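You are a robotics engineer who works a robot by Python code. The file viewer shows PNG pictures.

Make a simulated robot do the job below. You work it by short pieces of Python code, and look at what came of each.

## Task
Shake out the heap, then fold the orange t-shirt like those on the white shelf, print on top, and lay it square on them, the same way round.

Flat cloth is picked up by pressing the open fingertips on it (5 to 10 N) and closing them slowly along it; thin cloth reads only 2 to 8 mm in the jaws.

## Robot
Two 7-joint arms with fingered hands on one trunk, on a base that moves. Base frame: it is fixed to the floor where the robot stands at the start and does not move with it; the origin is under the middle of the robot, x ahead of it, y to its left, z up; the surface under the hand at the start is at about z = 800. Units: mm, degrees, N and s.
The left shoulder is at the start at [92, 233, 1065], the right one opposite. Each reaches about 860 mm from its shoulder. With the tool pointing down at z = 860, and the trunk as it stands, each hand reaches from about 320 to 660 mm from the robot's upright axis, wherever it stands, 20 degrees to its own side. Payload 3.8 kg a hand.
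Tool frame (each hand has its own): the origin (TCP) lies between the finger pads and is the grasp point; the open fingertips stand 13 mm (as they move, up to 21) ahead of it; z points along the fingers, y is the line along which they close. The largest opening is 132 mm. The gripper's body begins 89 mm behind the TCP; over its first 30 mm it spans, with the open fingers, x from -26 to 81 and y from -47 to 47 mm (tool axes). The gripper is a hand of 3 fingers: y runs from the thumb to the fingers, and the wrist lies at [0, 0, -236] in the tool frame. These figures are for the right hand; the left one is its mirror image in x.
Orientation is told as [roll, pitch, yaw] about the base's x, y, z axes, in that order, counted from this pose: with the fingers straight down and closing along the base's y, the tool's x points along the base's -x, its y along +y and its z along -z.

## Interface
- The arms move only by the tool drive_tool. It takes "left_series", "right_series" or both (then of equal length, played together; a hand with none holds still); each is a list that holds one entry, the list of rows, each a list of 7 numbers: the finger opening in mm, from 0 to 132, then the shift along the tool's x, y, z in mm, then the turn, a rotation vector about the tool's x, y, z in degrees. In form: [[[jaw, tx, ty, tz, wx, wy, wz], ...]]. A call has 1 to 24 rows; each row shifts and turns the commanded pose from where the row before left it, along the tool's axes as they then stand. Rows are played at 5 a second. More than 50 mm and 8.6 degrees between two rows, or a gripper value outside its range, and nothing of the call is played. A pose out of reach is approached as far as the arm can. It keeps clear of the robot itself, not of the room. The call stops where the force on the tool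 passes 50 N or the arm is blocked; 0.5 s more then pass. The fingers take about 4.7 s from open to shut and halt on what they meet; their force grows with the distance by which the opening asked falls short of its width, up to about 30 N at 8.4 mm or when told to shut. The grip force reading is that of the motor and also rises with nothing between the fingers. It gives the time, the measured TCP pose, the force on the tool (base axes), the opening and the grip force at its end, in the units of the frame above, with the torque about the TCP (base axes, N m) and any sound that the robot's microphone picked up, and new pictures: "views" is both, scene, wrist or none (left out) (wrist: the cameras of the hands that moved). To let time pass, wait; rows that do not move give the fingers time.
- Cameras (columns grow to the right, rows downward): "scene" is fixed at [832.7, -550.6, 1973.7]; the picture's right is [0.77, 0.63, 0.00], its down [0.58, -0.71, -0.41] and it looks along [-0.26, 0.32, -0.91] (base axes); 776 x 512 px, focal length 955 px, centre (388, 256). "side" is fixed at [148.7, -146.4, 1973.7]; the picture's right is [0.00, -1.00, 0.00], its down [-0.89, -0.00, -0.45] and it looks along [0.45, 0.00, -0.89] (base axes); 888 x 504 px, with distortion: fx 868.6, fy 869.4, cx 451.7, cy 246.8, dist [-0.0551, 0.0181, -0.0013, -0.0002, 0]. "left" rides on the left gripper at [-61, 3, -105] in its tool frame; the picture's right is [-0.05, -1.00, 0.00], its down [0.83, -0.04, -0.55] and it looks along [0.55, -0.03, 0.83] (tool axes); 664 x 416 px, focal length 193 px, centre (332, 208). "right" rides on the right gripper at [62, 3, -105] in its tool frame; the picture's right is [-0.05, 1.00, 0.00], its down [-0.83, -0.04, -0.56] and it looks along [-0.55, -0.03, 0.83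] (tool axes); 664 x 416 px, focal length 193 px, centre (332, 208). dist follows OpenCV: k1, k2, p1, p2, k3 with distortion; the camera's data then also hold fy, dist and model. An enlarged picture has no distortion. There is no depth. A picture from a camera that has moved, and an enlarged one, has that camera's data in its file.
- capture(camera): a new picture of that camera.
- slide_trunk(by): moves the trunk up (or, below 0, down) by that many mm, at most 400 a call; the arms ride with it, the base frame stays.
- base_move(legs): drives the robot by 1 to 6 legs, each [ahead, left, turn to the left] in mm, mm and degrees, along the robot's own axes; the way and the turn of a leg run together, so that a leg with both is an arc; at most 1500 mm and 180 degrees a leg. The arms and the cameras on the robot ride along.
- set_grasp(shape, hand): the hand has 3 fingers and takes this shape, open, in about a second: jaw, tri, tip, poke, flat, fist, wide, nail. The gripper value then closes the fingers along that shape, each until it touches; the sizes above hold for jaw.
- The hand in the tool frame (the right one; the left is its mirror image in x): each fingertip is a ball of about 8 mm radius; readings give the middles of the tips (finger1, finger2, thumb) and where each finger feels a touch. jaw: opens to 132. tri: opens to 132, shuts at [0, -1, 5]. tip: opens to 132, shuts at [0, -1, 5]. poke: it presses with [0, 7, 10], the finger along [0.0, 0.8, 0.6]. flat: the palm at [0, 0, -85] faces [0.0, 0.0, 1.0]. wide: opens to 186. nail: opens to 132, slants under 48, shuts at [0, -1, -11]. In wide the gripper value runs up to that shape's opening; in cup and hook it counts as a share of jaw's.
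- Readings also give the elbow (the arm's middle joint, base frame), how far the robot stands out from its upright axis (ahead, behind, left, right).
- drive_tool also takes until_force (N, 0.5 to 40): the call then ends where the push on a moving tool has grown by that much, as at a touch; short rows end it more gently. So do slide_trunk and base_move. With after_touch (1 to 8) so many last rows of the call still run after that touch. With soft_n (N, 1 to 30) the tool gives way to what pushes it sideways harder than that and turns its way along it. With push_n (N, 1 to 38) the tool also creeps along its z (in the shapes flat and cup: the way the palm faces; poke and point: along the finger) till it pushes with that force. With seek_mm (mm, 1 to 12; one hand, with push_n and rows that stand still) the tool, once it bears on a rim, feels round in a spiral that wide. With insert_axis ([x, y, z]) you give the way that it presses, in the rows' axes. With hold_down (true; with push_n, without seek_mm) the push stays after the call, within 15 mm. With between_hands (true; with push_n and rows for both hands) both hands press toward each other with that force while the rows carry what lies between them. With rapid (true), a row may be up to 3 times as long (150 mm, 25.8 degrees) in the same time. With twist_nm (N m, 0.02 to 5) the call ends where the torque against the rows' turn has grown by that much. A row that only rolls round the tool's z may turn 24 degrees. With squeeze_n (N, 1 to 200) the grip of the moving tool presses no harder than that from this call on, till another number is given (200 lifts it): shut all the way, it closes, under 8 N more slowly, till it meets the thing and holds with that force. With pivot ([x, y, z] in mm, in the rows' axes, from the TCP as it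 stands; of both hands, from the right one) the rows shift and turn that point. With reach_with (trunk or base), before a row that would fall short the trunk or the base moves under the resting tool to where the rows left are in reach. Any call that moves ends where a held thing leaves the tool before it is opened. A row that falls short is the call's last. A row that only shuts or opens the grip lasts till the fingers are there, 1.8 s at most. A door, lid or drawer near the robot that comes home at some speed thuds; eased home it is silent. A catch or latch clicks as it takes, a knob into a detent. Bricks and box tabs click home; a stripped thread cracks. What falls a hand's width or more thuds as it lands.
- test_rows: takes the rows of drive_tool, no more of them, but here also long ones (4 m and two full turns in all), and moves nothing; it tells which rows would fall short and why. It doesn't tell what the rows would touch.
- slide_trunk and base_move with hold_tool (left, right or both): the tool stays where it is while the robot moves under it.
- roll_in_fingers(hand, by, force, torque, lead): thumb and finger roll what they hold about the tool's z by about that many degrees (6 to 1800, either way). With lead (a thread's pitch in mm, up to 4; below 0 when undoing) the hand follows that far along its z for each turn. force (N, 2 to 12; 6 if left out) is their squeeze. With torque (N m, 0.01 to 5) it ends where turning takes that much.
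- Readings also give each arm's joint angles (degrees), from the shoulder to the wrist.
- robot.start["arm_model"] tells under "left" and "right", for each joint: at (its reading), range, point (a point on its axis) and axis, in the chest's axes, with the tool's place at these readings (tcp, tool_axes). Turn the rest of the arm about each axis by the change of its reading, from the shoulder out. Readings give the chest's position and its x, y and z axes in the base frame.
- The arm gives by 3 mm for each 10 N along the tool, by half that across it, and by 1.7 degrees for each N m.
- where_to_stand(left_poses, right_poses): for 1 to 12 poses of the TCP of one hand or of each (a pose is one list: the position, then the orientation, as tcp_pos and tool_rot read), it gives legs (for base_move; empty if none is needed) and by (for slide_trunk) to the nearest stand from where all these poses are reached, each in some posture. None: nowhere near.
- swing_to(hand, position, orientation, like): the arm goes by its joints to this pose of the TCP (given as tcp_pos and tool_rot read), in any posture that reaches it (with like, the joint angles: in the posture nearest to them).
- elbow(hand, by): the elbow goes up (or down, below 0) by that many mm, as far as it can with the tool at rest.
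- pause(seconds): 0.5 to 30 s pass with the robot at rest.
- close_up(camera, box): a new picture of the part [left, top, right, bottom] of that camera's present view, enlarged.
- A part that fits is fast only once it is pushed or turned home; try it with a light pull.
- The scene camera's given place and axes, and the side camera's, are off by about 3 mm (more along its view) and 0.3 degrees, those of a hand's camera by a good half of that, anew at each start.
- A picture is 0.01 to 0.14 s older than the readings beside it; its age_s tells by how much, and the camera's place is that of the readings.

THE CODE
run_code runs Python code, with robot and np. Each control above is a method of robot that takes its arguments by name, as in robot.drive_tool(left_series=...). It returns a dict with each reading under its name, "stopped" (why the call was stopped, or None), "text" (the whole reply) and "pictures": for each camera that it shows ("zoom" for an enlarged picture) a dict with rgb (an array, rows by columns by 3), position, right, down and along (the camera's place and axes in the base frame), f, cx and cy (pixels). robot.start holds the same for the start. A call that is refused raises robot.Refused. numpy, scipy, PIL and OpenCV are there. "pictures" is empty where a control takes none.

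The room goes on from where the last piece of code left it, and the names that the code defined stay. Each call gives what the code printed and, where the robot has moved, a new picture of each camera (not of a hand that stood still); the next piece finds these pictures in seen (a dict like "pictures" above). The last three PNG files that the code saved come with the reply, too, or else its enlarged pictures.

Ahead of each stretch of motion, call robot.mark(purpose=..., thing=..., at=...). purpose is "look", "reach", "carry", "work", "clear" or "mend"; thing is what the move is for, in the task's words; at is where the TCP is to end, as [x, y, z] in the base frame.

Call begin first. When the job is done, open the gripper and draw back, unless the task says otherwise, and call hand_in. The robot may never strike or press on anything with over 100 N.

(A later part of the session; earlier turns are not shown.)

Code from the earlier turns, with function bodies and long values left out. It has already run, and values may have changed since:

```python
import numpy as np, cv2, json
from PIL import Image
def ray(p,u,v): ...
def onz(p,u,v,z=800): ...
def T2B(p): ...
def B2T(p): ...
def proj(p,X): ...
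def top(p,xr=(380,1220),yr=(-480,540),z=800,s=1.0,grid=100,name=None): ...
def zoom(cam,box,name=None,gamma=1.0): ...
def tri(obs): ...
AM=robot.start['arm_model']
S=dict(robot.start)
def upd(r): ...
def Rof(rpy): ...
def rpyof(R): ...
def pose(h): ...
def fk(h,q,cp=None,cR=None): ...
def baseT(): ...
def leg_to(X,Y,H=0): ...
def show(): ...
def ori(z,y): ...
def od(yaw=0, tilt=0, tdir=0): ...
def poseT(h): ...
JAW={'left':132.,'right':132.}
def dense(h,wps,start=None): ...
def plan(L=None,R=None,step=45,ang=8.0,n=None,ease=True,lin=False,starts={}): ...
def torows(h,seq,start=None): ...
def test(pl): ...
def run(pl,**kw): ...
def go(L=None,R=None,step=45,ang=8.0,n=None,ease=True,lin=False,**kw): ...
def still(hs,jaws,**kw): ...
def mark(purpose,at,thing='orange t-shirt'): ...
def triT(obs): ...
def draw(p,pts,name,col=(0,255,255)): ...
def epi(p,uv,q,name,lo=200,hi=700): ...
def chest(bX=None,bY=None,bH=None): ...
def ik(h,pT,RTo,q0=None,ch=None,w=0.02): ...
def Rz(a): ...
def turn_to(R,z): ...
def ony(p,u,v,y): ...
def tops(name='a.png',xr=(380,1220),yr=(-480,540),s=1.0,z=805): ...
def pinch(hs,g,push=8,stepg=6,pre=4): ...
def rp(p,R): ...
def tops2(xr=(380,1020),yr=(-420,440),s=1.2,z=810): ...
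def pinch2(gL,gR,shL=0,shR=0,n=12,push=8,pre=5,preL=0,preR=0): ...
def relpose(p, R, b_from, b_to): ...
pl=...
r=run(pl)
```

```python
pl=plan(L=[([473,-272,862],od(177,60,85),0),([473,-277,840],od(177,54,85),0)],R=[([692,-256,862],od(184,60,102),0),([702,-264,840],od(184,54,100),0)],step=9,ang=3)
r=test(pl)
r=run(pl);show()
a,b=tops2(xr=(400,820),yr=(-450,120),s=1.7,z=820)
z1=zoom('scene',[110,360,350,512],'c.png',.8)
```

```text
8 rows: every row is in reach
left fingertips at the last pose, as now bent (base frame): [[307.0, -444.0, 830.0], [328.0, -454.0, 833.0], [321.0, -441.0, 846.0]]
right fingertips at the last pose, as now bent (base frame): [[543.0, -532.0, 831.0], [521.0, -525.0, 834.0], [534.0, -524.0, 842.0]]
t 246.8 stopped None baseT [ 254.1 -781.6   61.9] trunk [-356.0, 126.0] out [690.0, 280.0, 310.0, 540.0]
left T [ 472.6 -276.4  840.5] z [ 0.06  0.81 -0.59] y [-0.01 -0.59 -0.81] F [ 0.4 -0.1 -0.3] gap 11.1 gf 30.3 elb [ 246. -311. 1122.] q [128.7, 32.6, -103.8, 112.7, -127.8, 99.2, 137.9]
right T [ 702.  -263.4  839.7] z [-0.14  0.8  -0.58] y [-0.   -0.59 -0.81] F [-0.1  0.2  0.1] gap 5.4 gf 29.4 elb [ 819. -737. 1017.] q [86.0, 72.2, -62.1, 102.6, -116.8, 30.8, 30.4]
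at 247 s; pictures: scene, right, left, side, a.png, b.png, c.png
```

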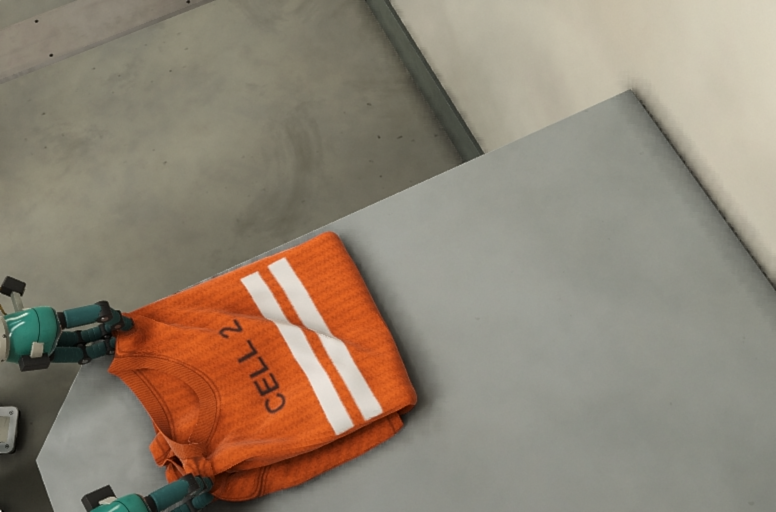

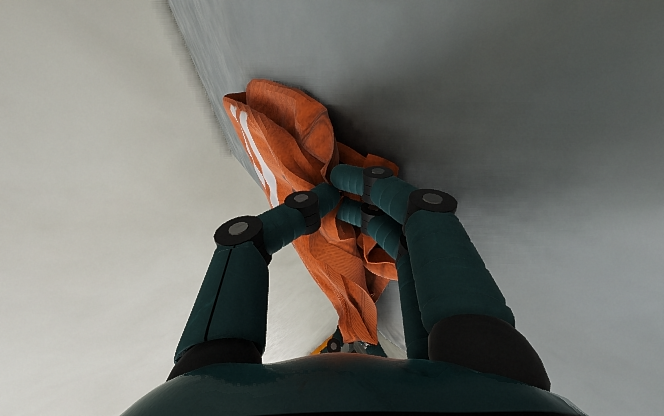

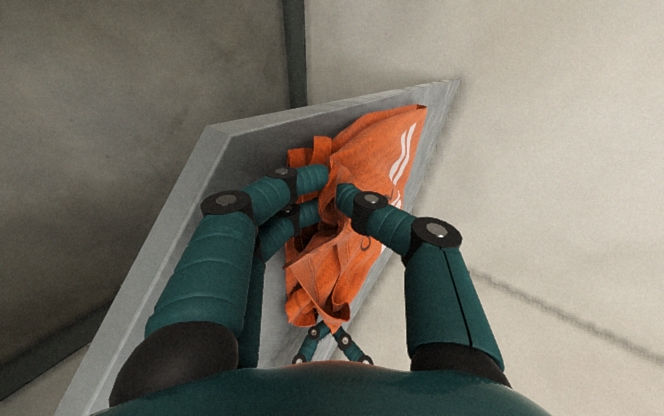

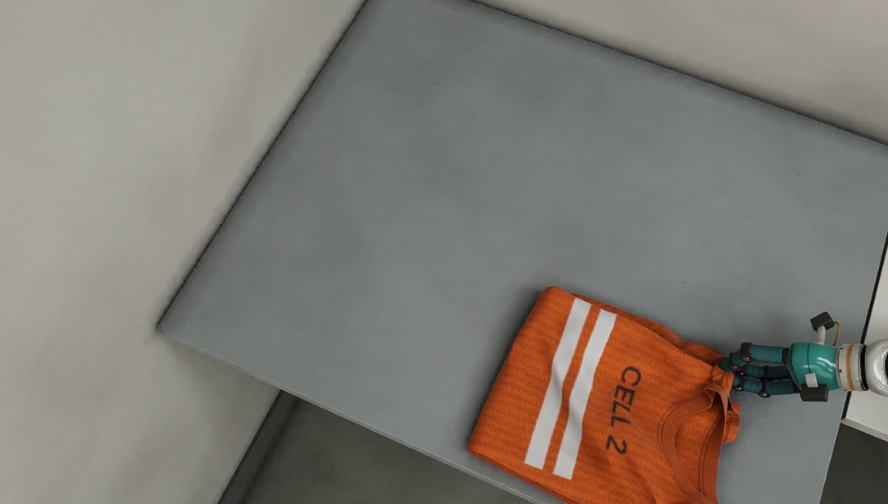

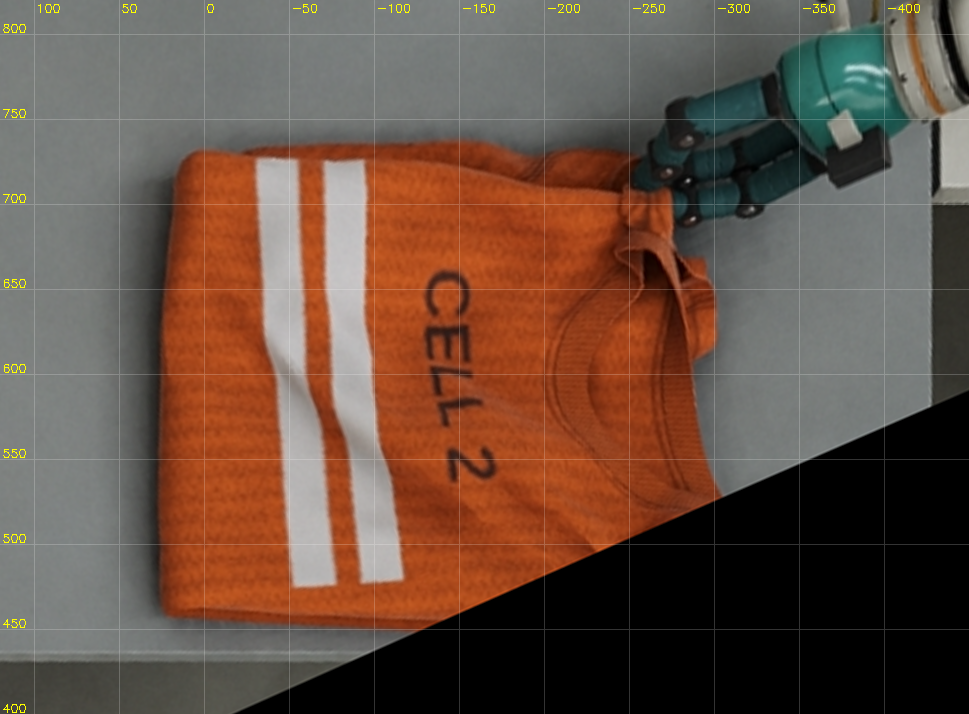

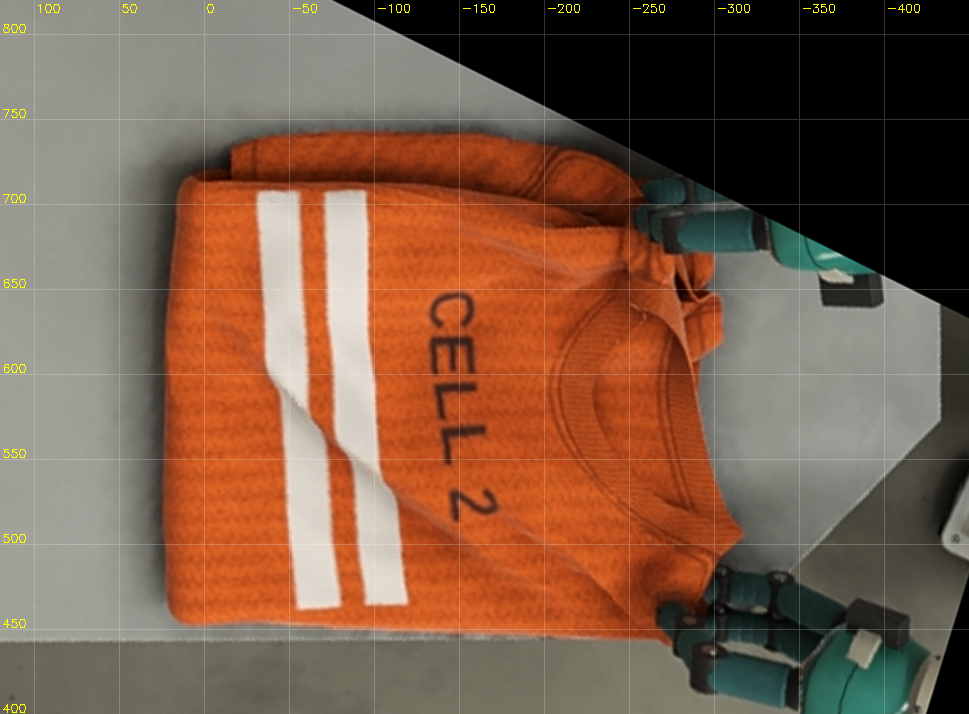

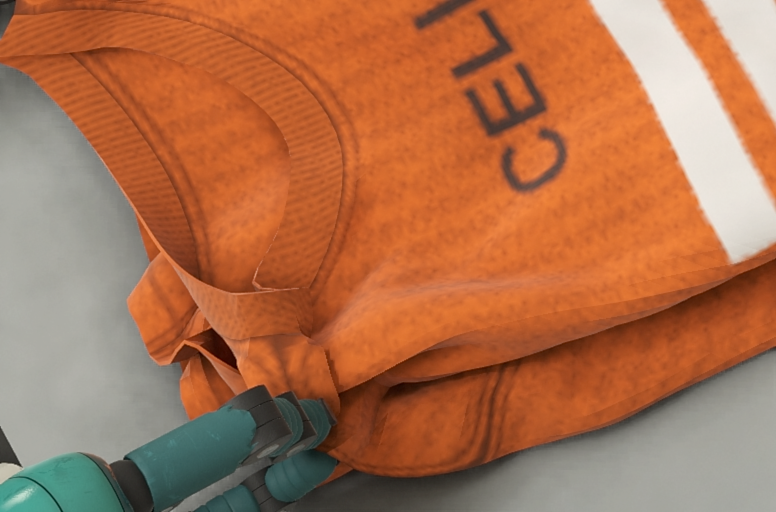

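```python
go(R=[([704,-279,838],None,0)],L=[([473,-277,838],None,0)],n=3)
mark('clear',[700,-380,900])
pl_,Rl_=poseT('left');pr_,Rr_=poseT('right')
go(L=[(pl_-Rl_[:,1]*20,None,44)],R=[(pr_-Rr_[:,1]*20,None,44)],n=9,ease=False)
pl=plan(L=[([470,-320,858],None,50),([472,-350,915],od(178,22,85),62)],R=[([706,-325,858],None,50),([695,-352,915],od(182,22,100),62)],step=16,ang=6)
run(pl);show()
a,b=tops2(xr=(400,820),yr=(-450,120),s=1.7,z=820)
z1=zoom('scene',[80,290,350,512],'c.png',.8)
```

```text
t 253.5 stopped None baseT [ 254.1 -781.7   61.9] trunk [-356.0, 126.0] out [640.0, 280.0, 330.0, 530.0]
left T [ 471.7 -349.6  915.3] z [ 0.03  0.37 -0.93] y [-0.03 -0.93 -0.37] F [ 0.7 -0.7 -0.6] gap 61.2 gf 0.0 elb [ 199. -301. 1165.] q [132.7, 42.4, -83.1, 109.6, -92.8, 93.0, 121.5]
right T [ 694.9 -352.   914.9] z [-0.06  0.37 -0.93] y [ 0.03 -0.93 -0.37] F [-0.3 -0.   0.1] gap 61.2 gf 0.1 elb [ 814. -717. 1094.] q [106.5, 74.6, -62.3, 103.4, -88.8, 76.0, 24.4]
at 254 s; pictures: scene, right, left, side, a.png, b.png, c.png
```

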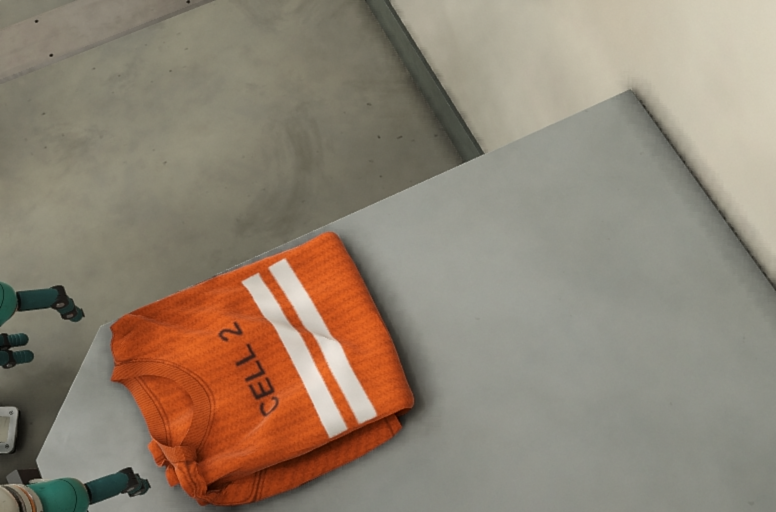

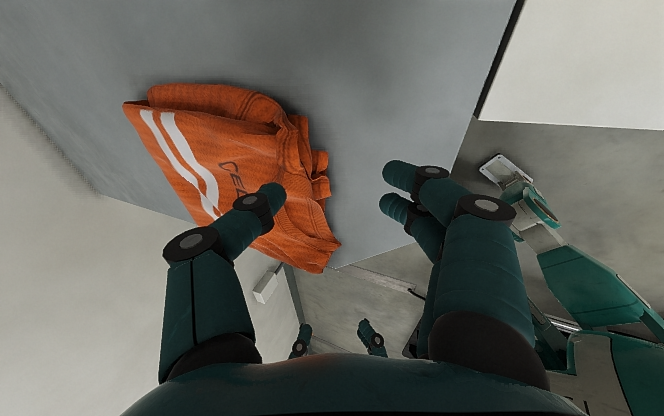

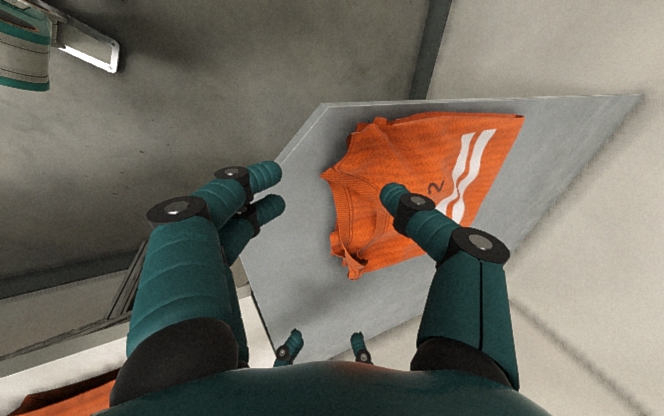

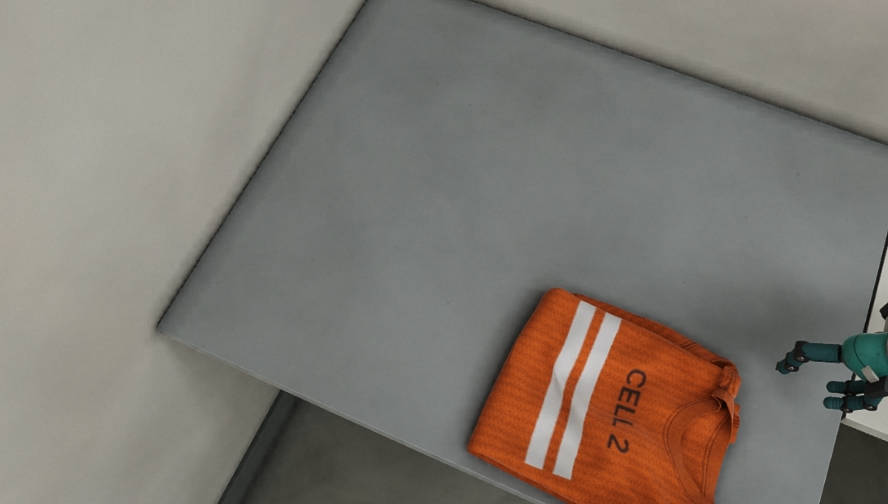

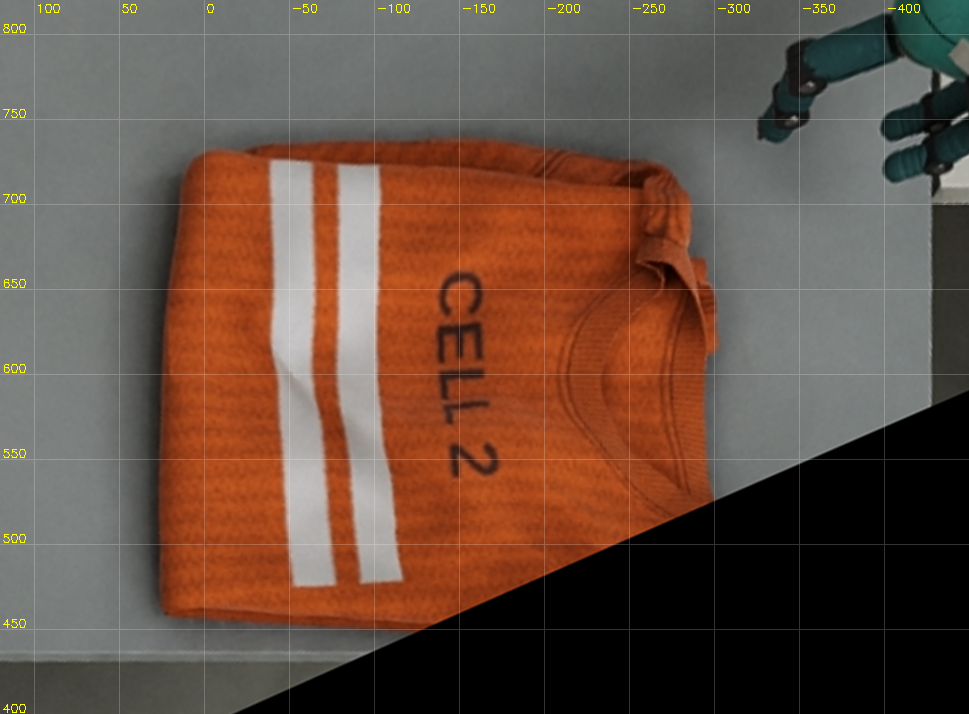

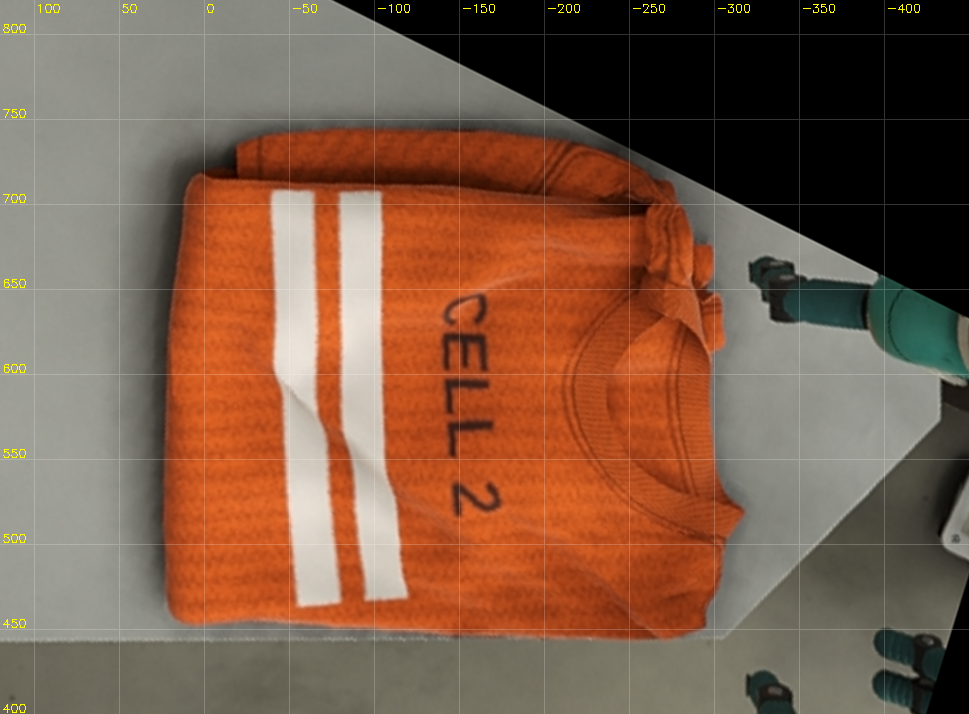

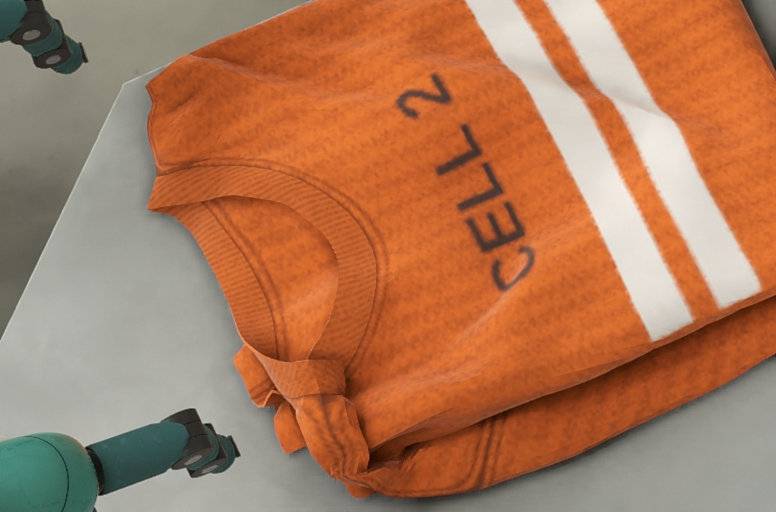

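```python
z1=zoom('scene',[135,415,285,512],'a.png',.8);z4=zoom('side',[660,330,780,450],'b.png',.7);zr=zoom('right',[200,70,360,220],'c.png',.8)
```

```text
at 254 s; pictures: a.png, b.png, c.png
```

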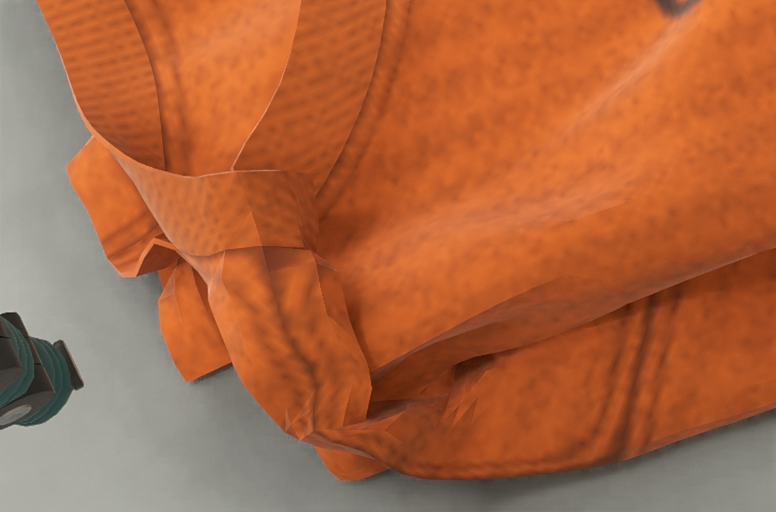

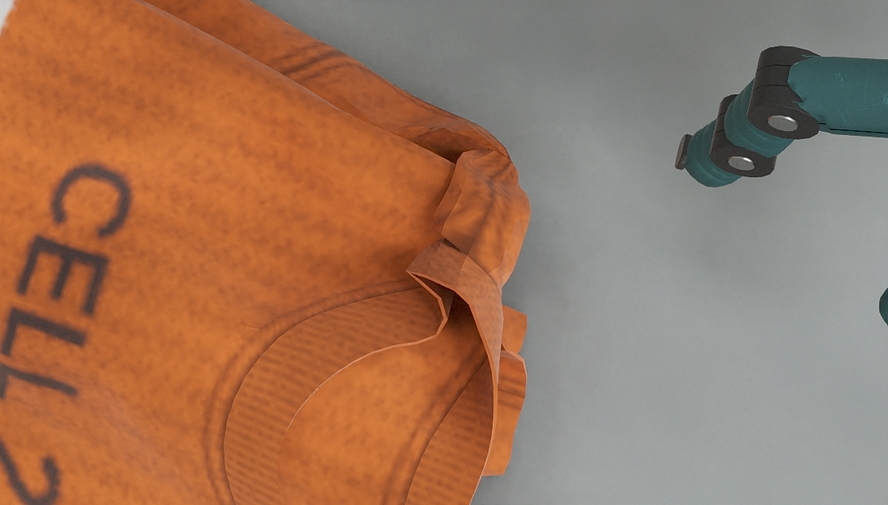

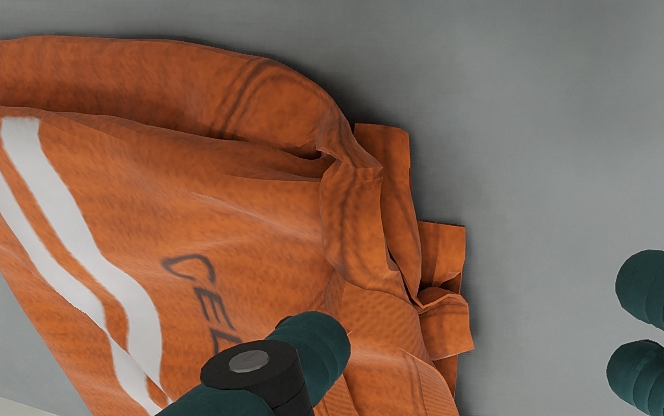

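```python
print('collar tip',triT([(z1,305,175),(z4,408,272)]))
print('roll top far',triT([(z1,370,385),(z4,462,155),(zr,322,180)]))
print('roll outer',triT([(z1,293,432),(zr,380,175)]))
print('collar base',triT([(z1,222,252),(z4,498,288)]))
print('front neck',triT([(z1,235,168),(z4,438,335)]))
print('hem inner corner',triT([(z1,190,383),(z4,527,316),(zr,465,227)]))
print('hem far corner',triT([(z1,343,480),(zr,408,130)]))
print('hem flap',triT([(z1,68,168),(z4,506,474),(zr,473,350)]))
print('armhole sleeve',triT([(z1,635,455),(zr,268,60)]))
def feat(p1,p2): return triT([(b,*p1),(a,*p2)])
print('stripe far',feat((332,437),(621,317)),feat((377,417),(581,301)),'stripe near',feat((242,279),(572,479)),feat((285,258),(526,464)))
print('C',feat((268,414),(641,371)),'crease far',feat((413,405),(555,289)),'crease near',feat((332,232),(468,448)))
```

```text
collar tip (array([ 653., -252.,  851.]), array([1.6, 1.6]))
roll top far (array([ 703., -258.,  839.]), array([2. , 1.8, 1.2]))
roll outer (array([ 703., -279.,  830.]), array([1.9, 1.9]))
collar base (array([ 661., -277.,  850.]), array([0.7, 0.7]))
front neck (array([ 641., -267.,  840.]), array([0.7, 0.7]))
hem inner corner (array([ 675., -299.,  801.]), array([2.5, 1.2, 1.8]))
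hem far corner (array([ 711., -276.,  800.]), array([2.6, 2.6]))
hem flap (array([ 617., -305.,  809.]), array([2.5, 1. , 1.8]))
armhole sleeve (array([ 736., -213.,  800.]), array([1.8, 1.8]))
stripe far (array([ 714., -101.,  844.]), array([0.5, 0.5])) (array([715., -42., 840.]), array([0.9, 0.9])) stripe near (array([ 475., -118.,  840.]), array([0.1, 0.1])) (array([471., -56., 835.]), array([0.2, 0.2]))
C (array([ 652., -156.,  837.]), array([3.2, 3.2])) crease far (array([720.,   2., 836.]), array([1.9, 1.9])) crease near (array([460.,  19., 827.]), array([3., 3.]))
at 254 s; pictures: none, as the robot has not moved
```

```python
mark('work',[675,-355,842])
pl=plan(R=[([676,-275,890],od(180,6,90),64),([674,-264,862],od(180),64),([674,-266,846],od(180),64)],step=16)
test(pl);run(pl)
pl=plan(R=[([676,-305,845],od(180),64),([678,-345,841],od(180),64),([680,-362,862],od(180),66)],step=9)
run(pl);show()
a,b=tops2(xr=(400,820),yr=(-450,120),s=1.7,z=830)
zr=zoom('right',[100,70,400,290],'c.png',.8)
```

```text
10 rows: every row is in reach
right fingertips at the last pose, as now bent (base frame): [[502.0, -558.0, 841.0], [480.0, -549.0, 841.0], [524.0, -482.0, 842.0]]
t 258.7 stopped None baseT [ 254.1 -781.6   61.9] trunk [-356.0, 126.0] out [640.0, 280.0, 330.0, 460.0]
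left T [ 471.8 -349.6  915.2] z [ 0.03  0.37 -0.93] y [-0.03 -0.93 -0.37] F [ 0.6 -0.6 -0.3] gap 61.2 gf 0.1 elb [ 199. -301. 1165.] q [132.7, 42.4, -83.2, 109.6, -92.9, 93.0, 121.6]
right T [ 679.4 -361.5  862.8] z [-0. -0. -1.] y [-0. -1.  0.] F [ 0.1  0.1 -0.2] gap 65.1 gf 0.0 elb [ 781. -642. 1085.] q [111.1, 60.5, -71.0, 88.9, -85.6, 92.4, 25.6]
at 259 s; pictures: scene, right, side, a.png, b.png, c.png
```

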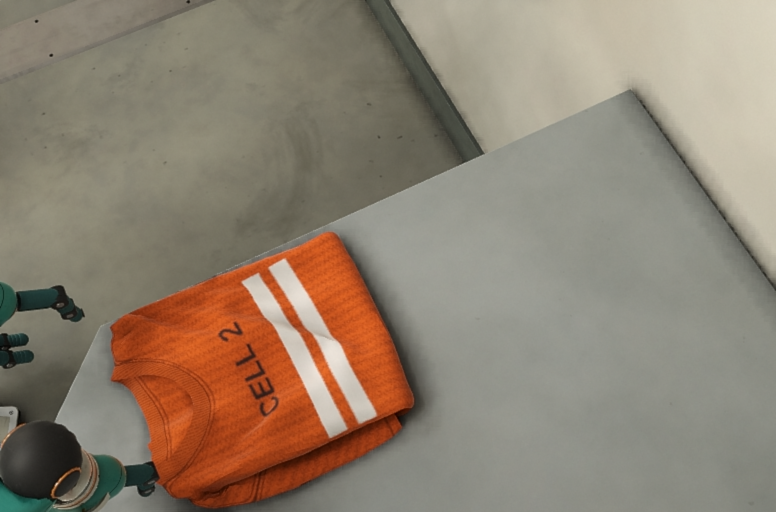

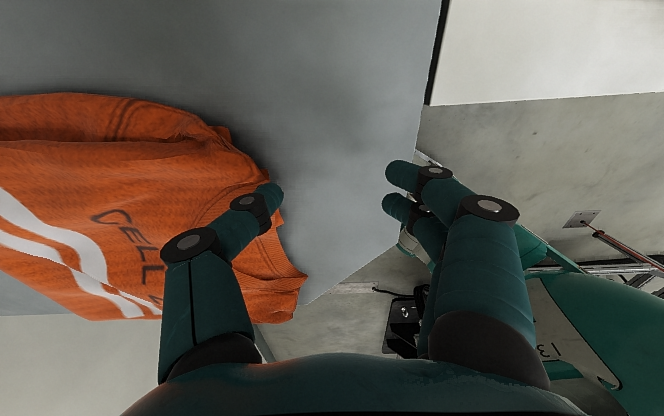

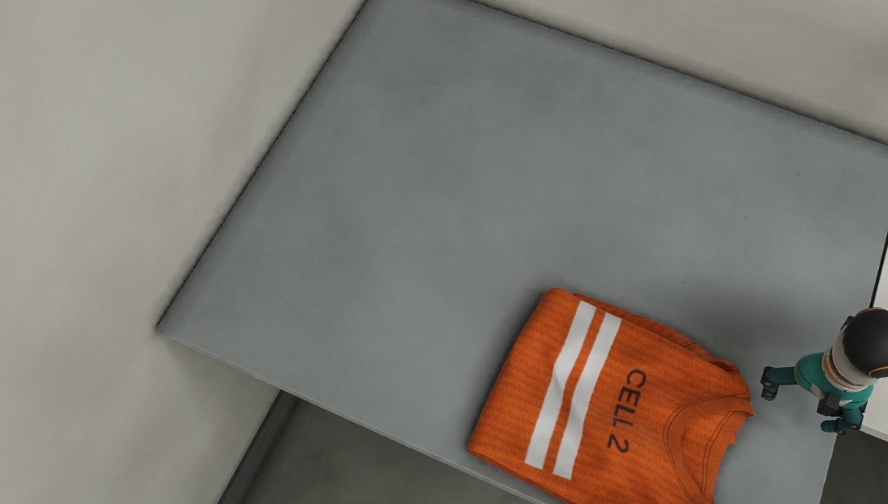

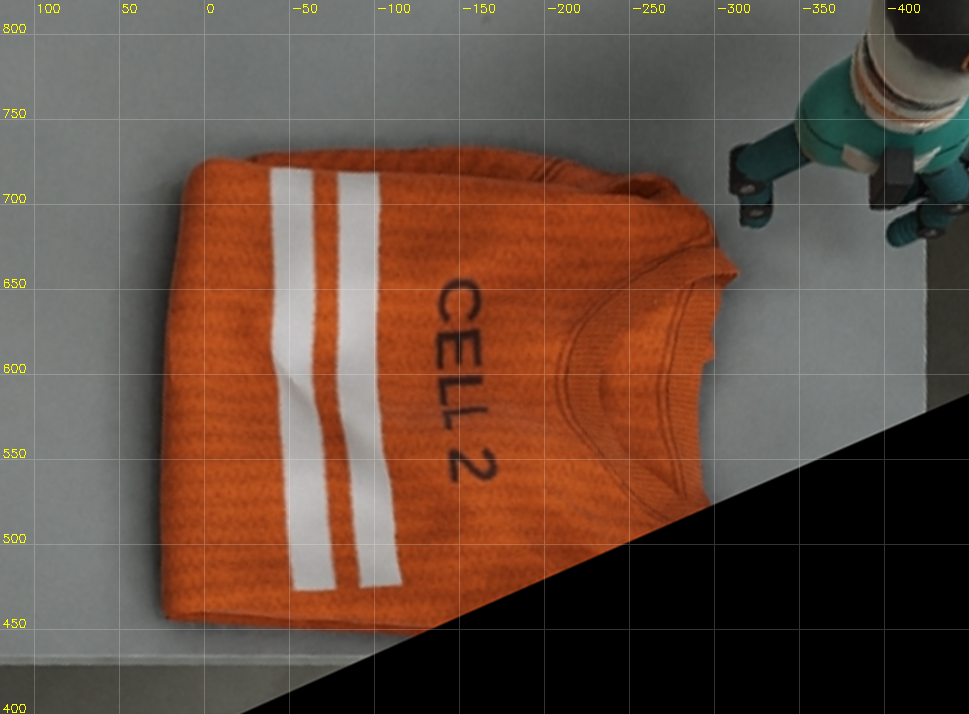

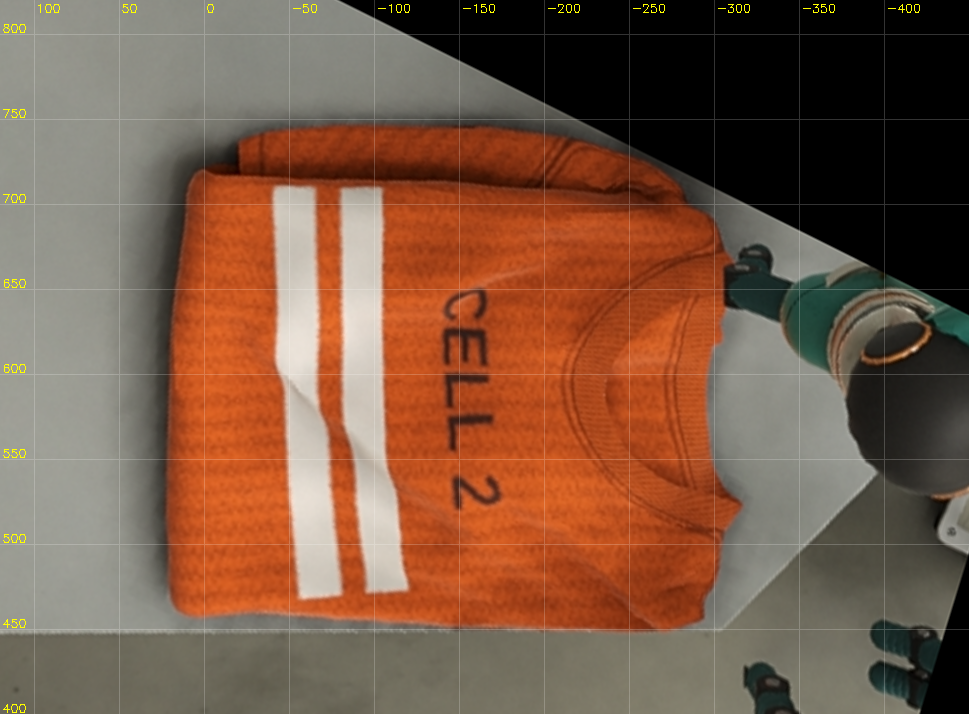

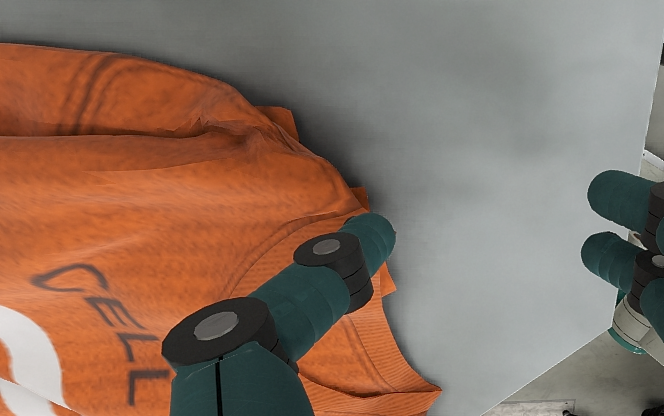

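```python
Rp=od(180,6,90)
pl=plan(L=[([478,-285,885],od(180,10,90),78),([481,-269,855],Rp,78),([481,-269,824],Rp,78)],R=[([684,-300,880],od(180,4,90),70),([686,-275,855],Rp,70),([686,-275,824],Rp,70)],step=18)
test(pl)
mark('reach',[481,-232,815])
run(pl);show()
zoom('left',[150,60,520,300],'a.png',.8);zoom('right',[150,60,520,300],'b.png',.8)
```

```text
9 rows: every row is in reach
left fingertips at the last pose, as now bent (base frame): [[303.0, -472.0, 815.0], [325.0, -482.0, 815.0], [346.0, -405.0, 824.0]]
right fingertips at the last pose, as now bent (base frame): [[509.0, -573.0, 814.0], [487.0, -562.0, 814.0], [532.0, -493.0, 824.0]]
t 260.9 stopped None baseT [ 254.1 -781.6   61.9] trunk [-356.0, 126.0] out [720.0, 280.0, 360.0, 410.0]
left T [ 481.3 -268.9  823.5] z [ 0.    0.11 -0.99] y [-0.   -0.99 -0.11] F [ 0.8 -0.4 -0.3] gap 76.8 gf 0.1 elb [ 184. -281. 1095.] q [119.6, 43.5, -84.5, 88.1, -89.2, 82.9, 98.9]
right T [ 686.1 -274.8  823.4] z [ 0.   0.1 -1. ] y [-0.  -1.  -0.1] F [-0.3 -0.   0.4] gap 69.3 gf 0.0 elb [ 745. -592. 1059.] q [110.0, 48.6, -72.1, 69.5, -92.1, 84.6, 17.3]
at 261 s; pictures: scene, right, left, side, a.png, b.png
```

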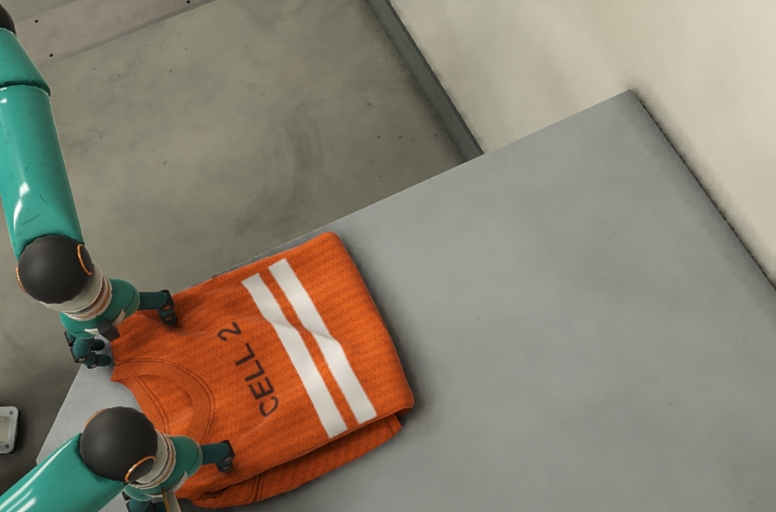

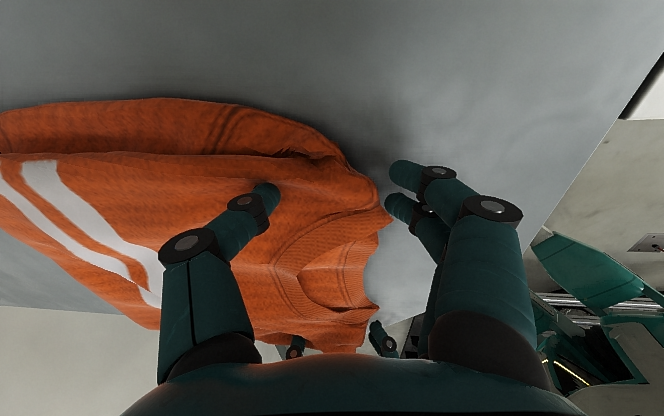

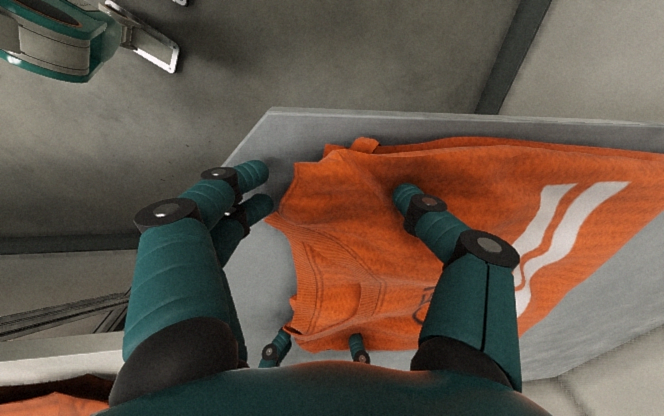

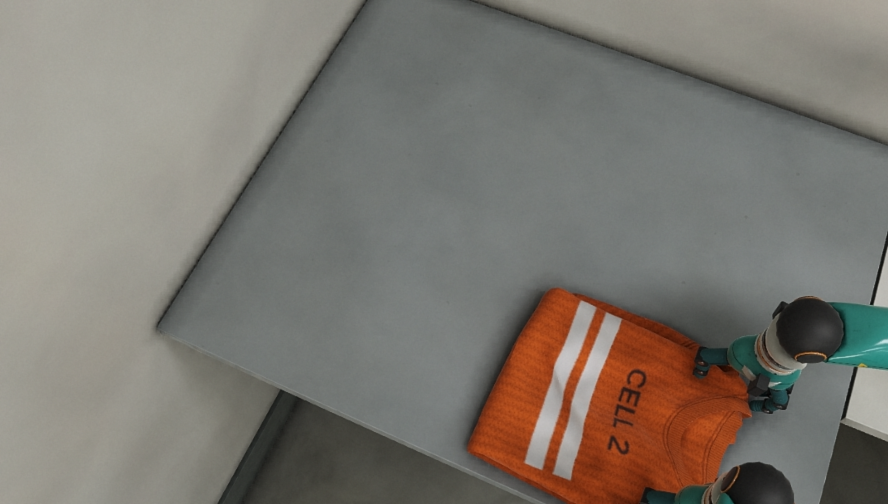

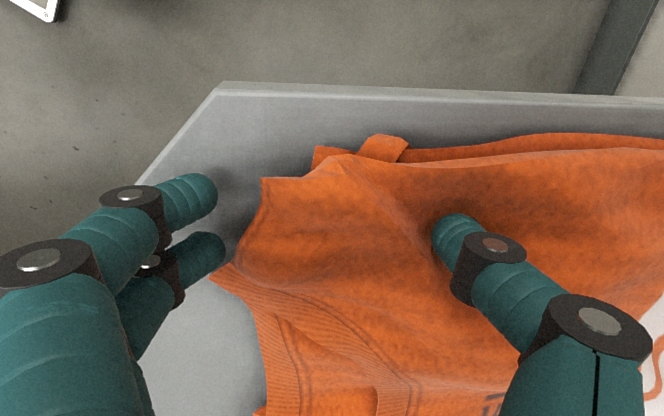

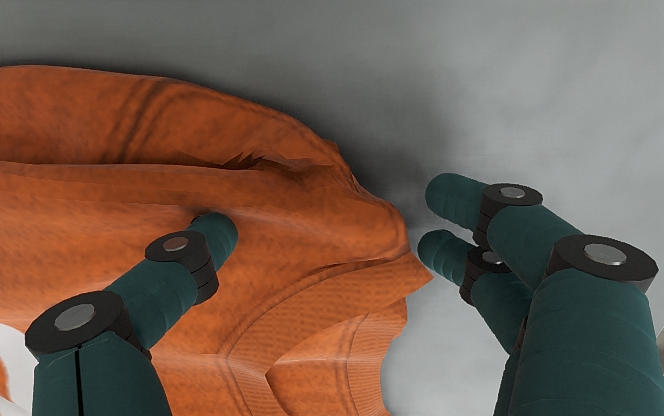

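```python
show()
print(JAW)
```

```text
t 260.9 stopped None baseT [ 254.1 -781.6   61.9] trunk [-356.0, 126.0] out [720.0, 280.0, 360.0, 410.0]
left T [ 481.3 -268.9  823.5] z [ 0.    0.11 -0.99] y [-0.   -0.99 -0.11] F [ 0.8 -0.4 -0.3] gap 76.8 gf 0.1 elb [ 184. -281. 1095.] q [119.6, 43.5, -84.5, 88.1, -89.2, 82.9, 98.9]
right T [ 686.1 -274.8  823.4] z [ 0.   0.1 -1. ] y [-0.  -1.  -0.1] F [-0.3 -0.   0.4] gap 69.3 gf 0.0 elb [ 745. -592. 1059.] q [110.0, 48.6, -72.1, 69.5, -92.1, 84.6, 17.3]
{'left': 78.0, 'right': 70.0}
at 261 s; pictures: none, as the robot has not moved
```

```python
a=robot.capture(camera='side')['pictures']['side'];
top(a,(400,820),(-420,100),815,2.0,grid=50,name='a.png')
l=robot.capture(camera='left')['pictures']['left'];r_=robot.capture(camera='right')['pictures']['right']
Image.fromarray(np.vstack([l['rgb'],r_['rgb']])).save('b.png')
b=robot.capture(camera='scene')['pictures']['scene'];Image.fromarray(b['rgb']).save('c.png')
```

```text
at 261 s; pictures: a.png, b.png, c.png
```

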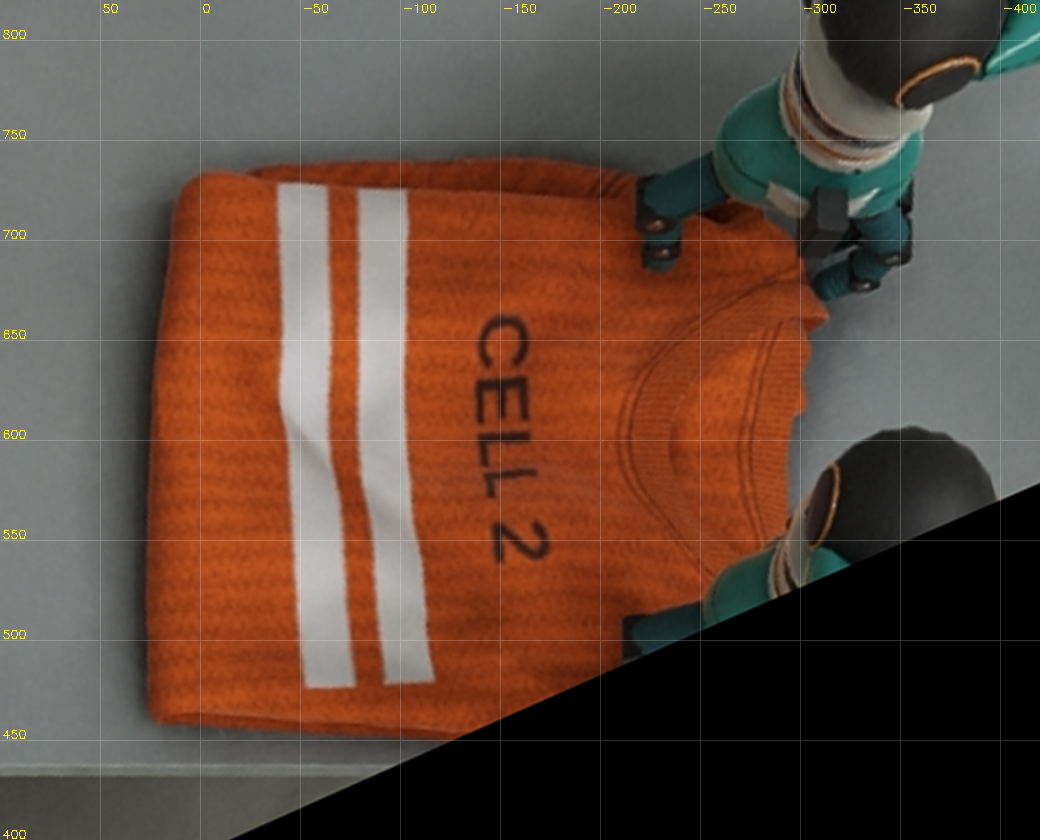

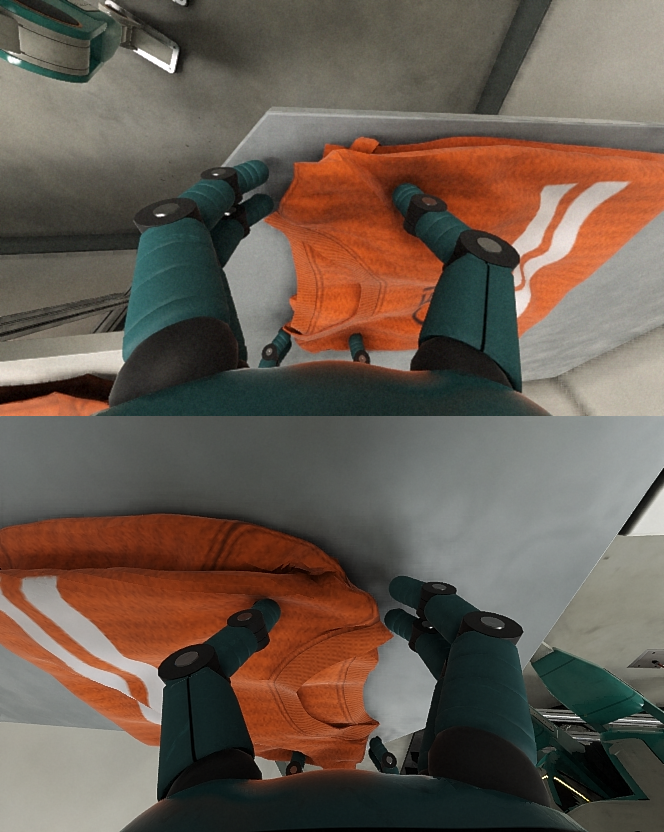

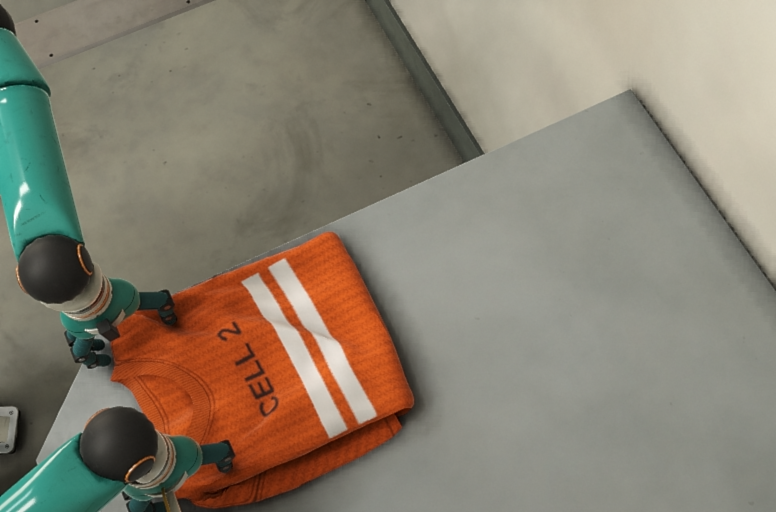

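```python
r=pinch2(78,70,-1,-1,n=14,pre=5,push=8)
show()
for h in('left','right'):
    print(h,{k:S[k] for k in S if k.startswith(h) and ('touch' in k or 'feel' in k)})
```

```text
left gap 17.4 tips [[-12.5, 12.0, 3.0], [12.5, 11.8, 3.0], [0.2, -9.6, 0.9]] z 812.2 F [-0.2, -1.8, 6.8]
right gap 15.3 tips [[11.5, 10.6, 2.8], [-12.3, 8.5, 2.4], [0.1, -7.4, -0.9]] z 806.8 F [-1.0, -1.6, 7.6]
t 265.7 stopped None baseT [ 254.1 -781.7   61.9] trunk [-356.0, 126.0] out [730.0, 280.0, 370.0, 370.0]
left T [ 482.  -236.3  812.2] z [ 0.01  0.11 -0.99] y [-0.   -0.99 -0.11] F [ 0.6 -1.7  6.8] gap 17.4 gf 30.0 elb [ 185. -280. 1085.] q [117.9, 42.9, -84.7, 81.5, -90.0, 81.8, 92.7]
right T [ 686.2 -245.1  806.8] z [ 0.01  0.1  -0.99] y [-0.   -0.99 -0.1 ] F [-0.3 -1.9  7.6] gap 15.3 gf 30.1 elb [ 717. -566. 1048.] q [110.4, 41.6, -72.7, 57.3, -93.0, 83.2, 11.9]
left {'left_touch': [None, [10.6, 8.4, 12.5], None]}
right {}
at 266 s; pictures: scene, right, left, side
```

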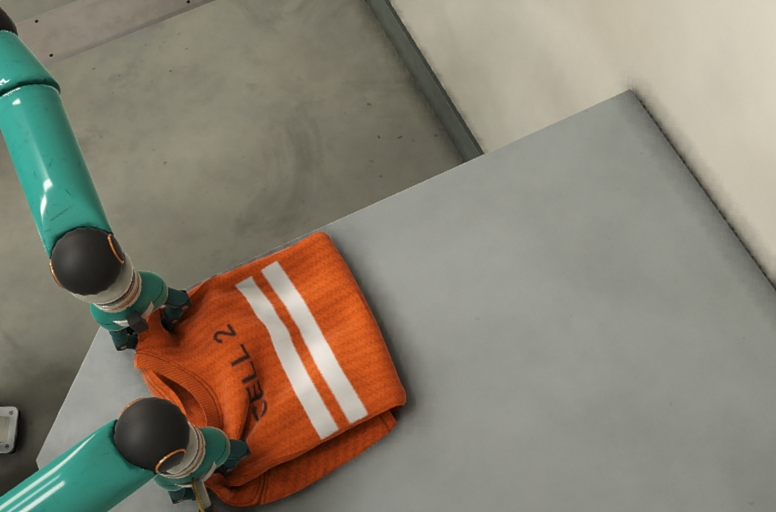

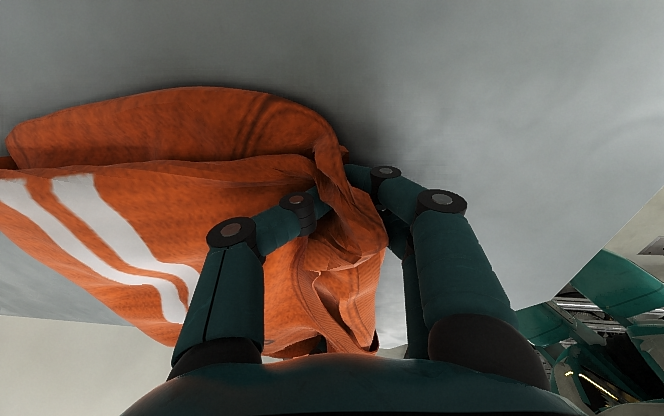

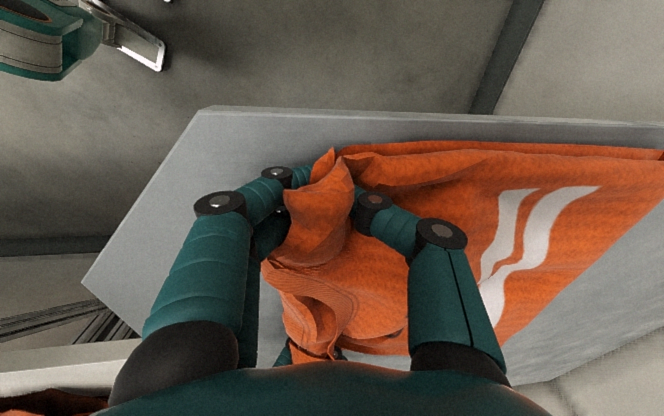

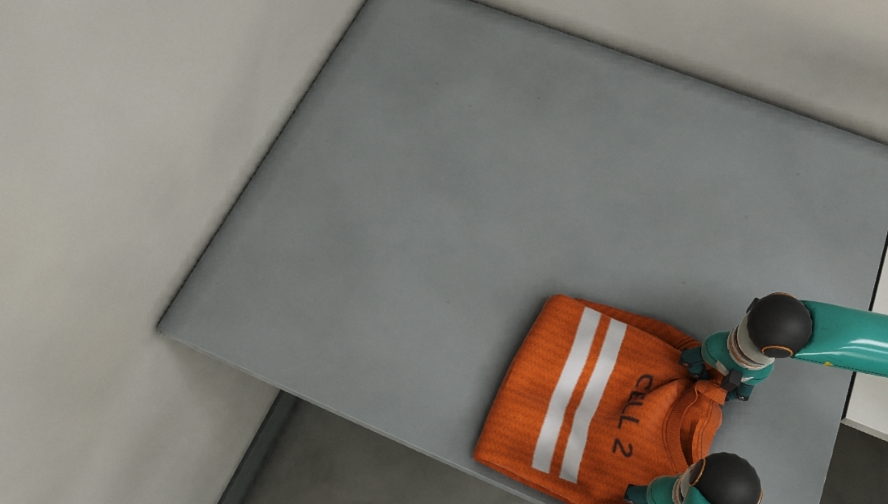

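```python
for zt,ty,tl in[(1130,-215,40),(1150,-240,40),(1150,-270,40),(1130,-180,35)]:
    Lw=[((482,-222,940),od(180,18,90),0),((482,ty,zt),od(180,tl,90),0)]
    Rw=[((686,-230,937),od(180,18,90),0),((686,ty-6,zt),od(180,tl,90),0)]
    pl=plan(Lw,Rw,step=35);test(pl)
    for h,w in(('left',Lw),('right',Rw)):
        q=None
        for p,R,j in w:
            q,e,ae,el=ik(h,np.array(p,float),R,q)
        print(h,q.round(),round(e,1),round(ae,1),el.round())
print(AM['left']['range'])
```

```text
11 rows: every row is in reach
left fingertips at the last pose, as now bent (base frame): [[340.0, -392.0, 1116.0], [362.0, -402.0, 1115.0], [358.0, -383.0, 1131.0]]
right fingertips at the last pose, as now bent (base frame): [[545.0, -493.0, 1118.0], [523.0, -483.0, 1119.0], [538.0, -478.0, 1132.0]]
left [153.  44. -90.  81. -94.  99.  92.] 0.0 0.0 [ 187. -352. 1266.]
right [130.  58. -63.  73. -91.  78.  18.] 0.0 0.0 [ 750. -632. 1175.]
11 rows: every row is in reach
left fingertips at the last pose, as now bent (base frame): [[330.0, -415.0, 1136.0], [352.0, -425.0, 1136.0], [348.0, -406.0, 1151.0]]
right fingertips at the last pose, as now bent (base frame): [[535.0, -515.0, 1137.0], [513.0, -505.0, 1139.0], [528.0, -501.0, 1151.0]]
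left [156.  43. -89.  81. -92. 101.  93.] 0.0 0.0 [ 189. -364. 1279.]
right [132.  62. -62.  76. -90.  81.  20.] 0.0 0.0 [ 757. -649. 1184.]
12 rows: every row is in reach
left fingertips at the last pose, as now bent (base frame): [[318.0, -442.0, 1136.0], [340.0, -452.0, 1136.0], [336.0, -433.0, 1151.0]]
right fingertips at the last pose, as now bent (base frame): [[523.0, -543.0, 1137.0], [501.0, -533.0, 1139.0], [516.0, -528.0, 1151.0]]
left [158.  42. -89.  85. -89. 103.  98.] 0.0 0.0 [ 191. -371. 1286.]
right [131.  67. -61.  84. -88.  81.  23.] 0.0 0.0 [ 772. -673. 1183.]
11 rows: every row is in reach
left fingertips at the last pose, as now bent (base frame): [[354.0, -361.0, 1116.0], [376.0, -371.0, 1116.0], [372.0, -350.0, 1130.0]]
right fingertips at the last pose, as now bent (base frame): [[559.0, -461.0, 1118.0], [537.0, -451.0, 1120.0], [553.0, -446.0, 1131.0]]
left [151.  43. -90.  71. -92.  97.  83.] 0.0 0.0 [ 192. -347. 1257.]
right [135.  47. -66.  52. -89.  82.   9.] 0.0 0.0 [ 703. -588. 1189.]
[[-66.0, 170.0], [-23.0, 147.0], [-147.0, 147.0], [2.0, 144.0], [-164.0, 164.0], [-115.0, 115.0], [-172.0, 172.0]]
at 266 s; pictures: scene, side
```

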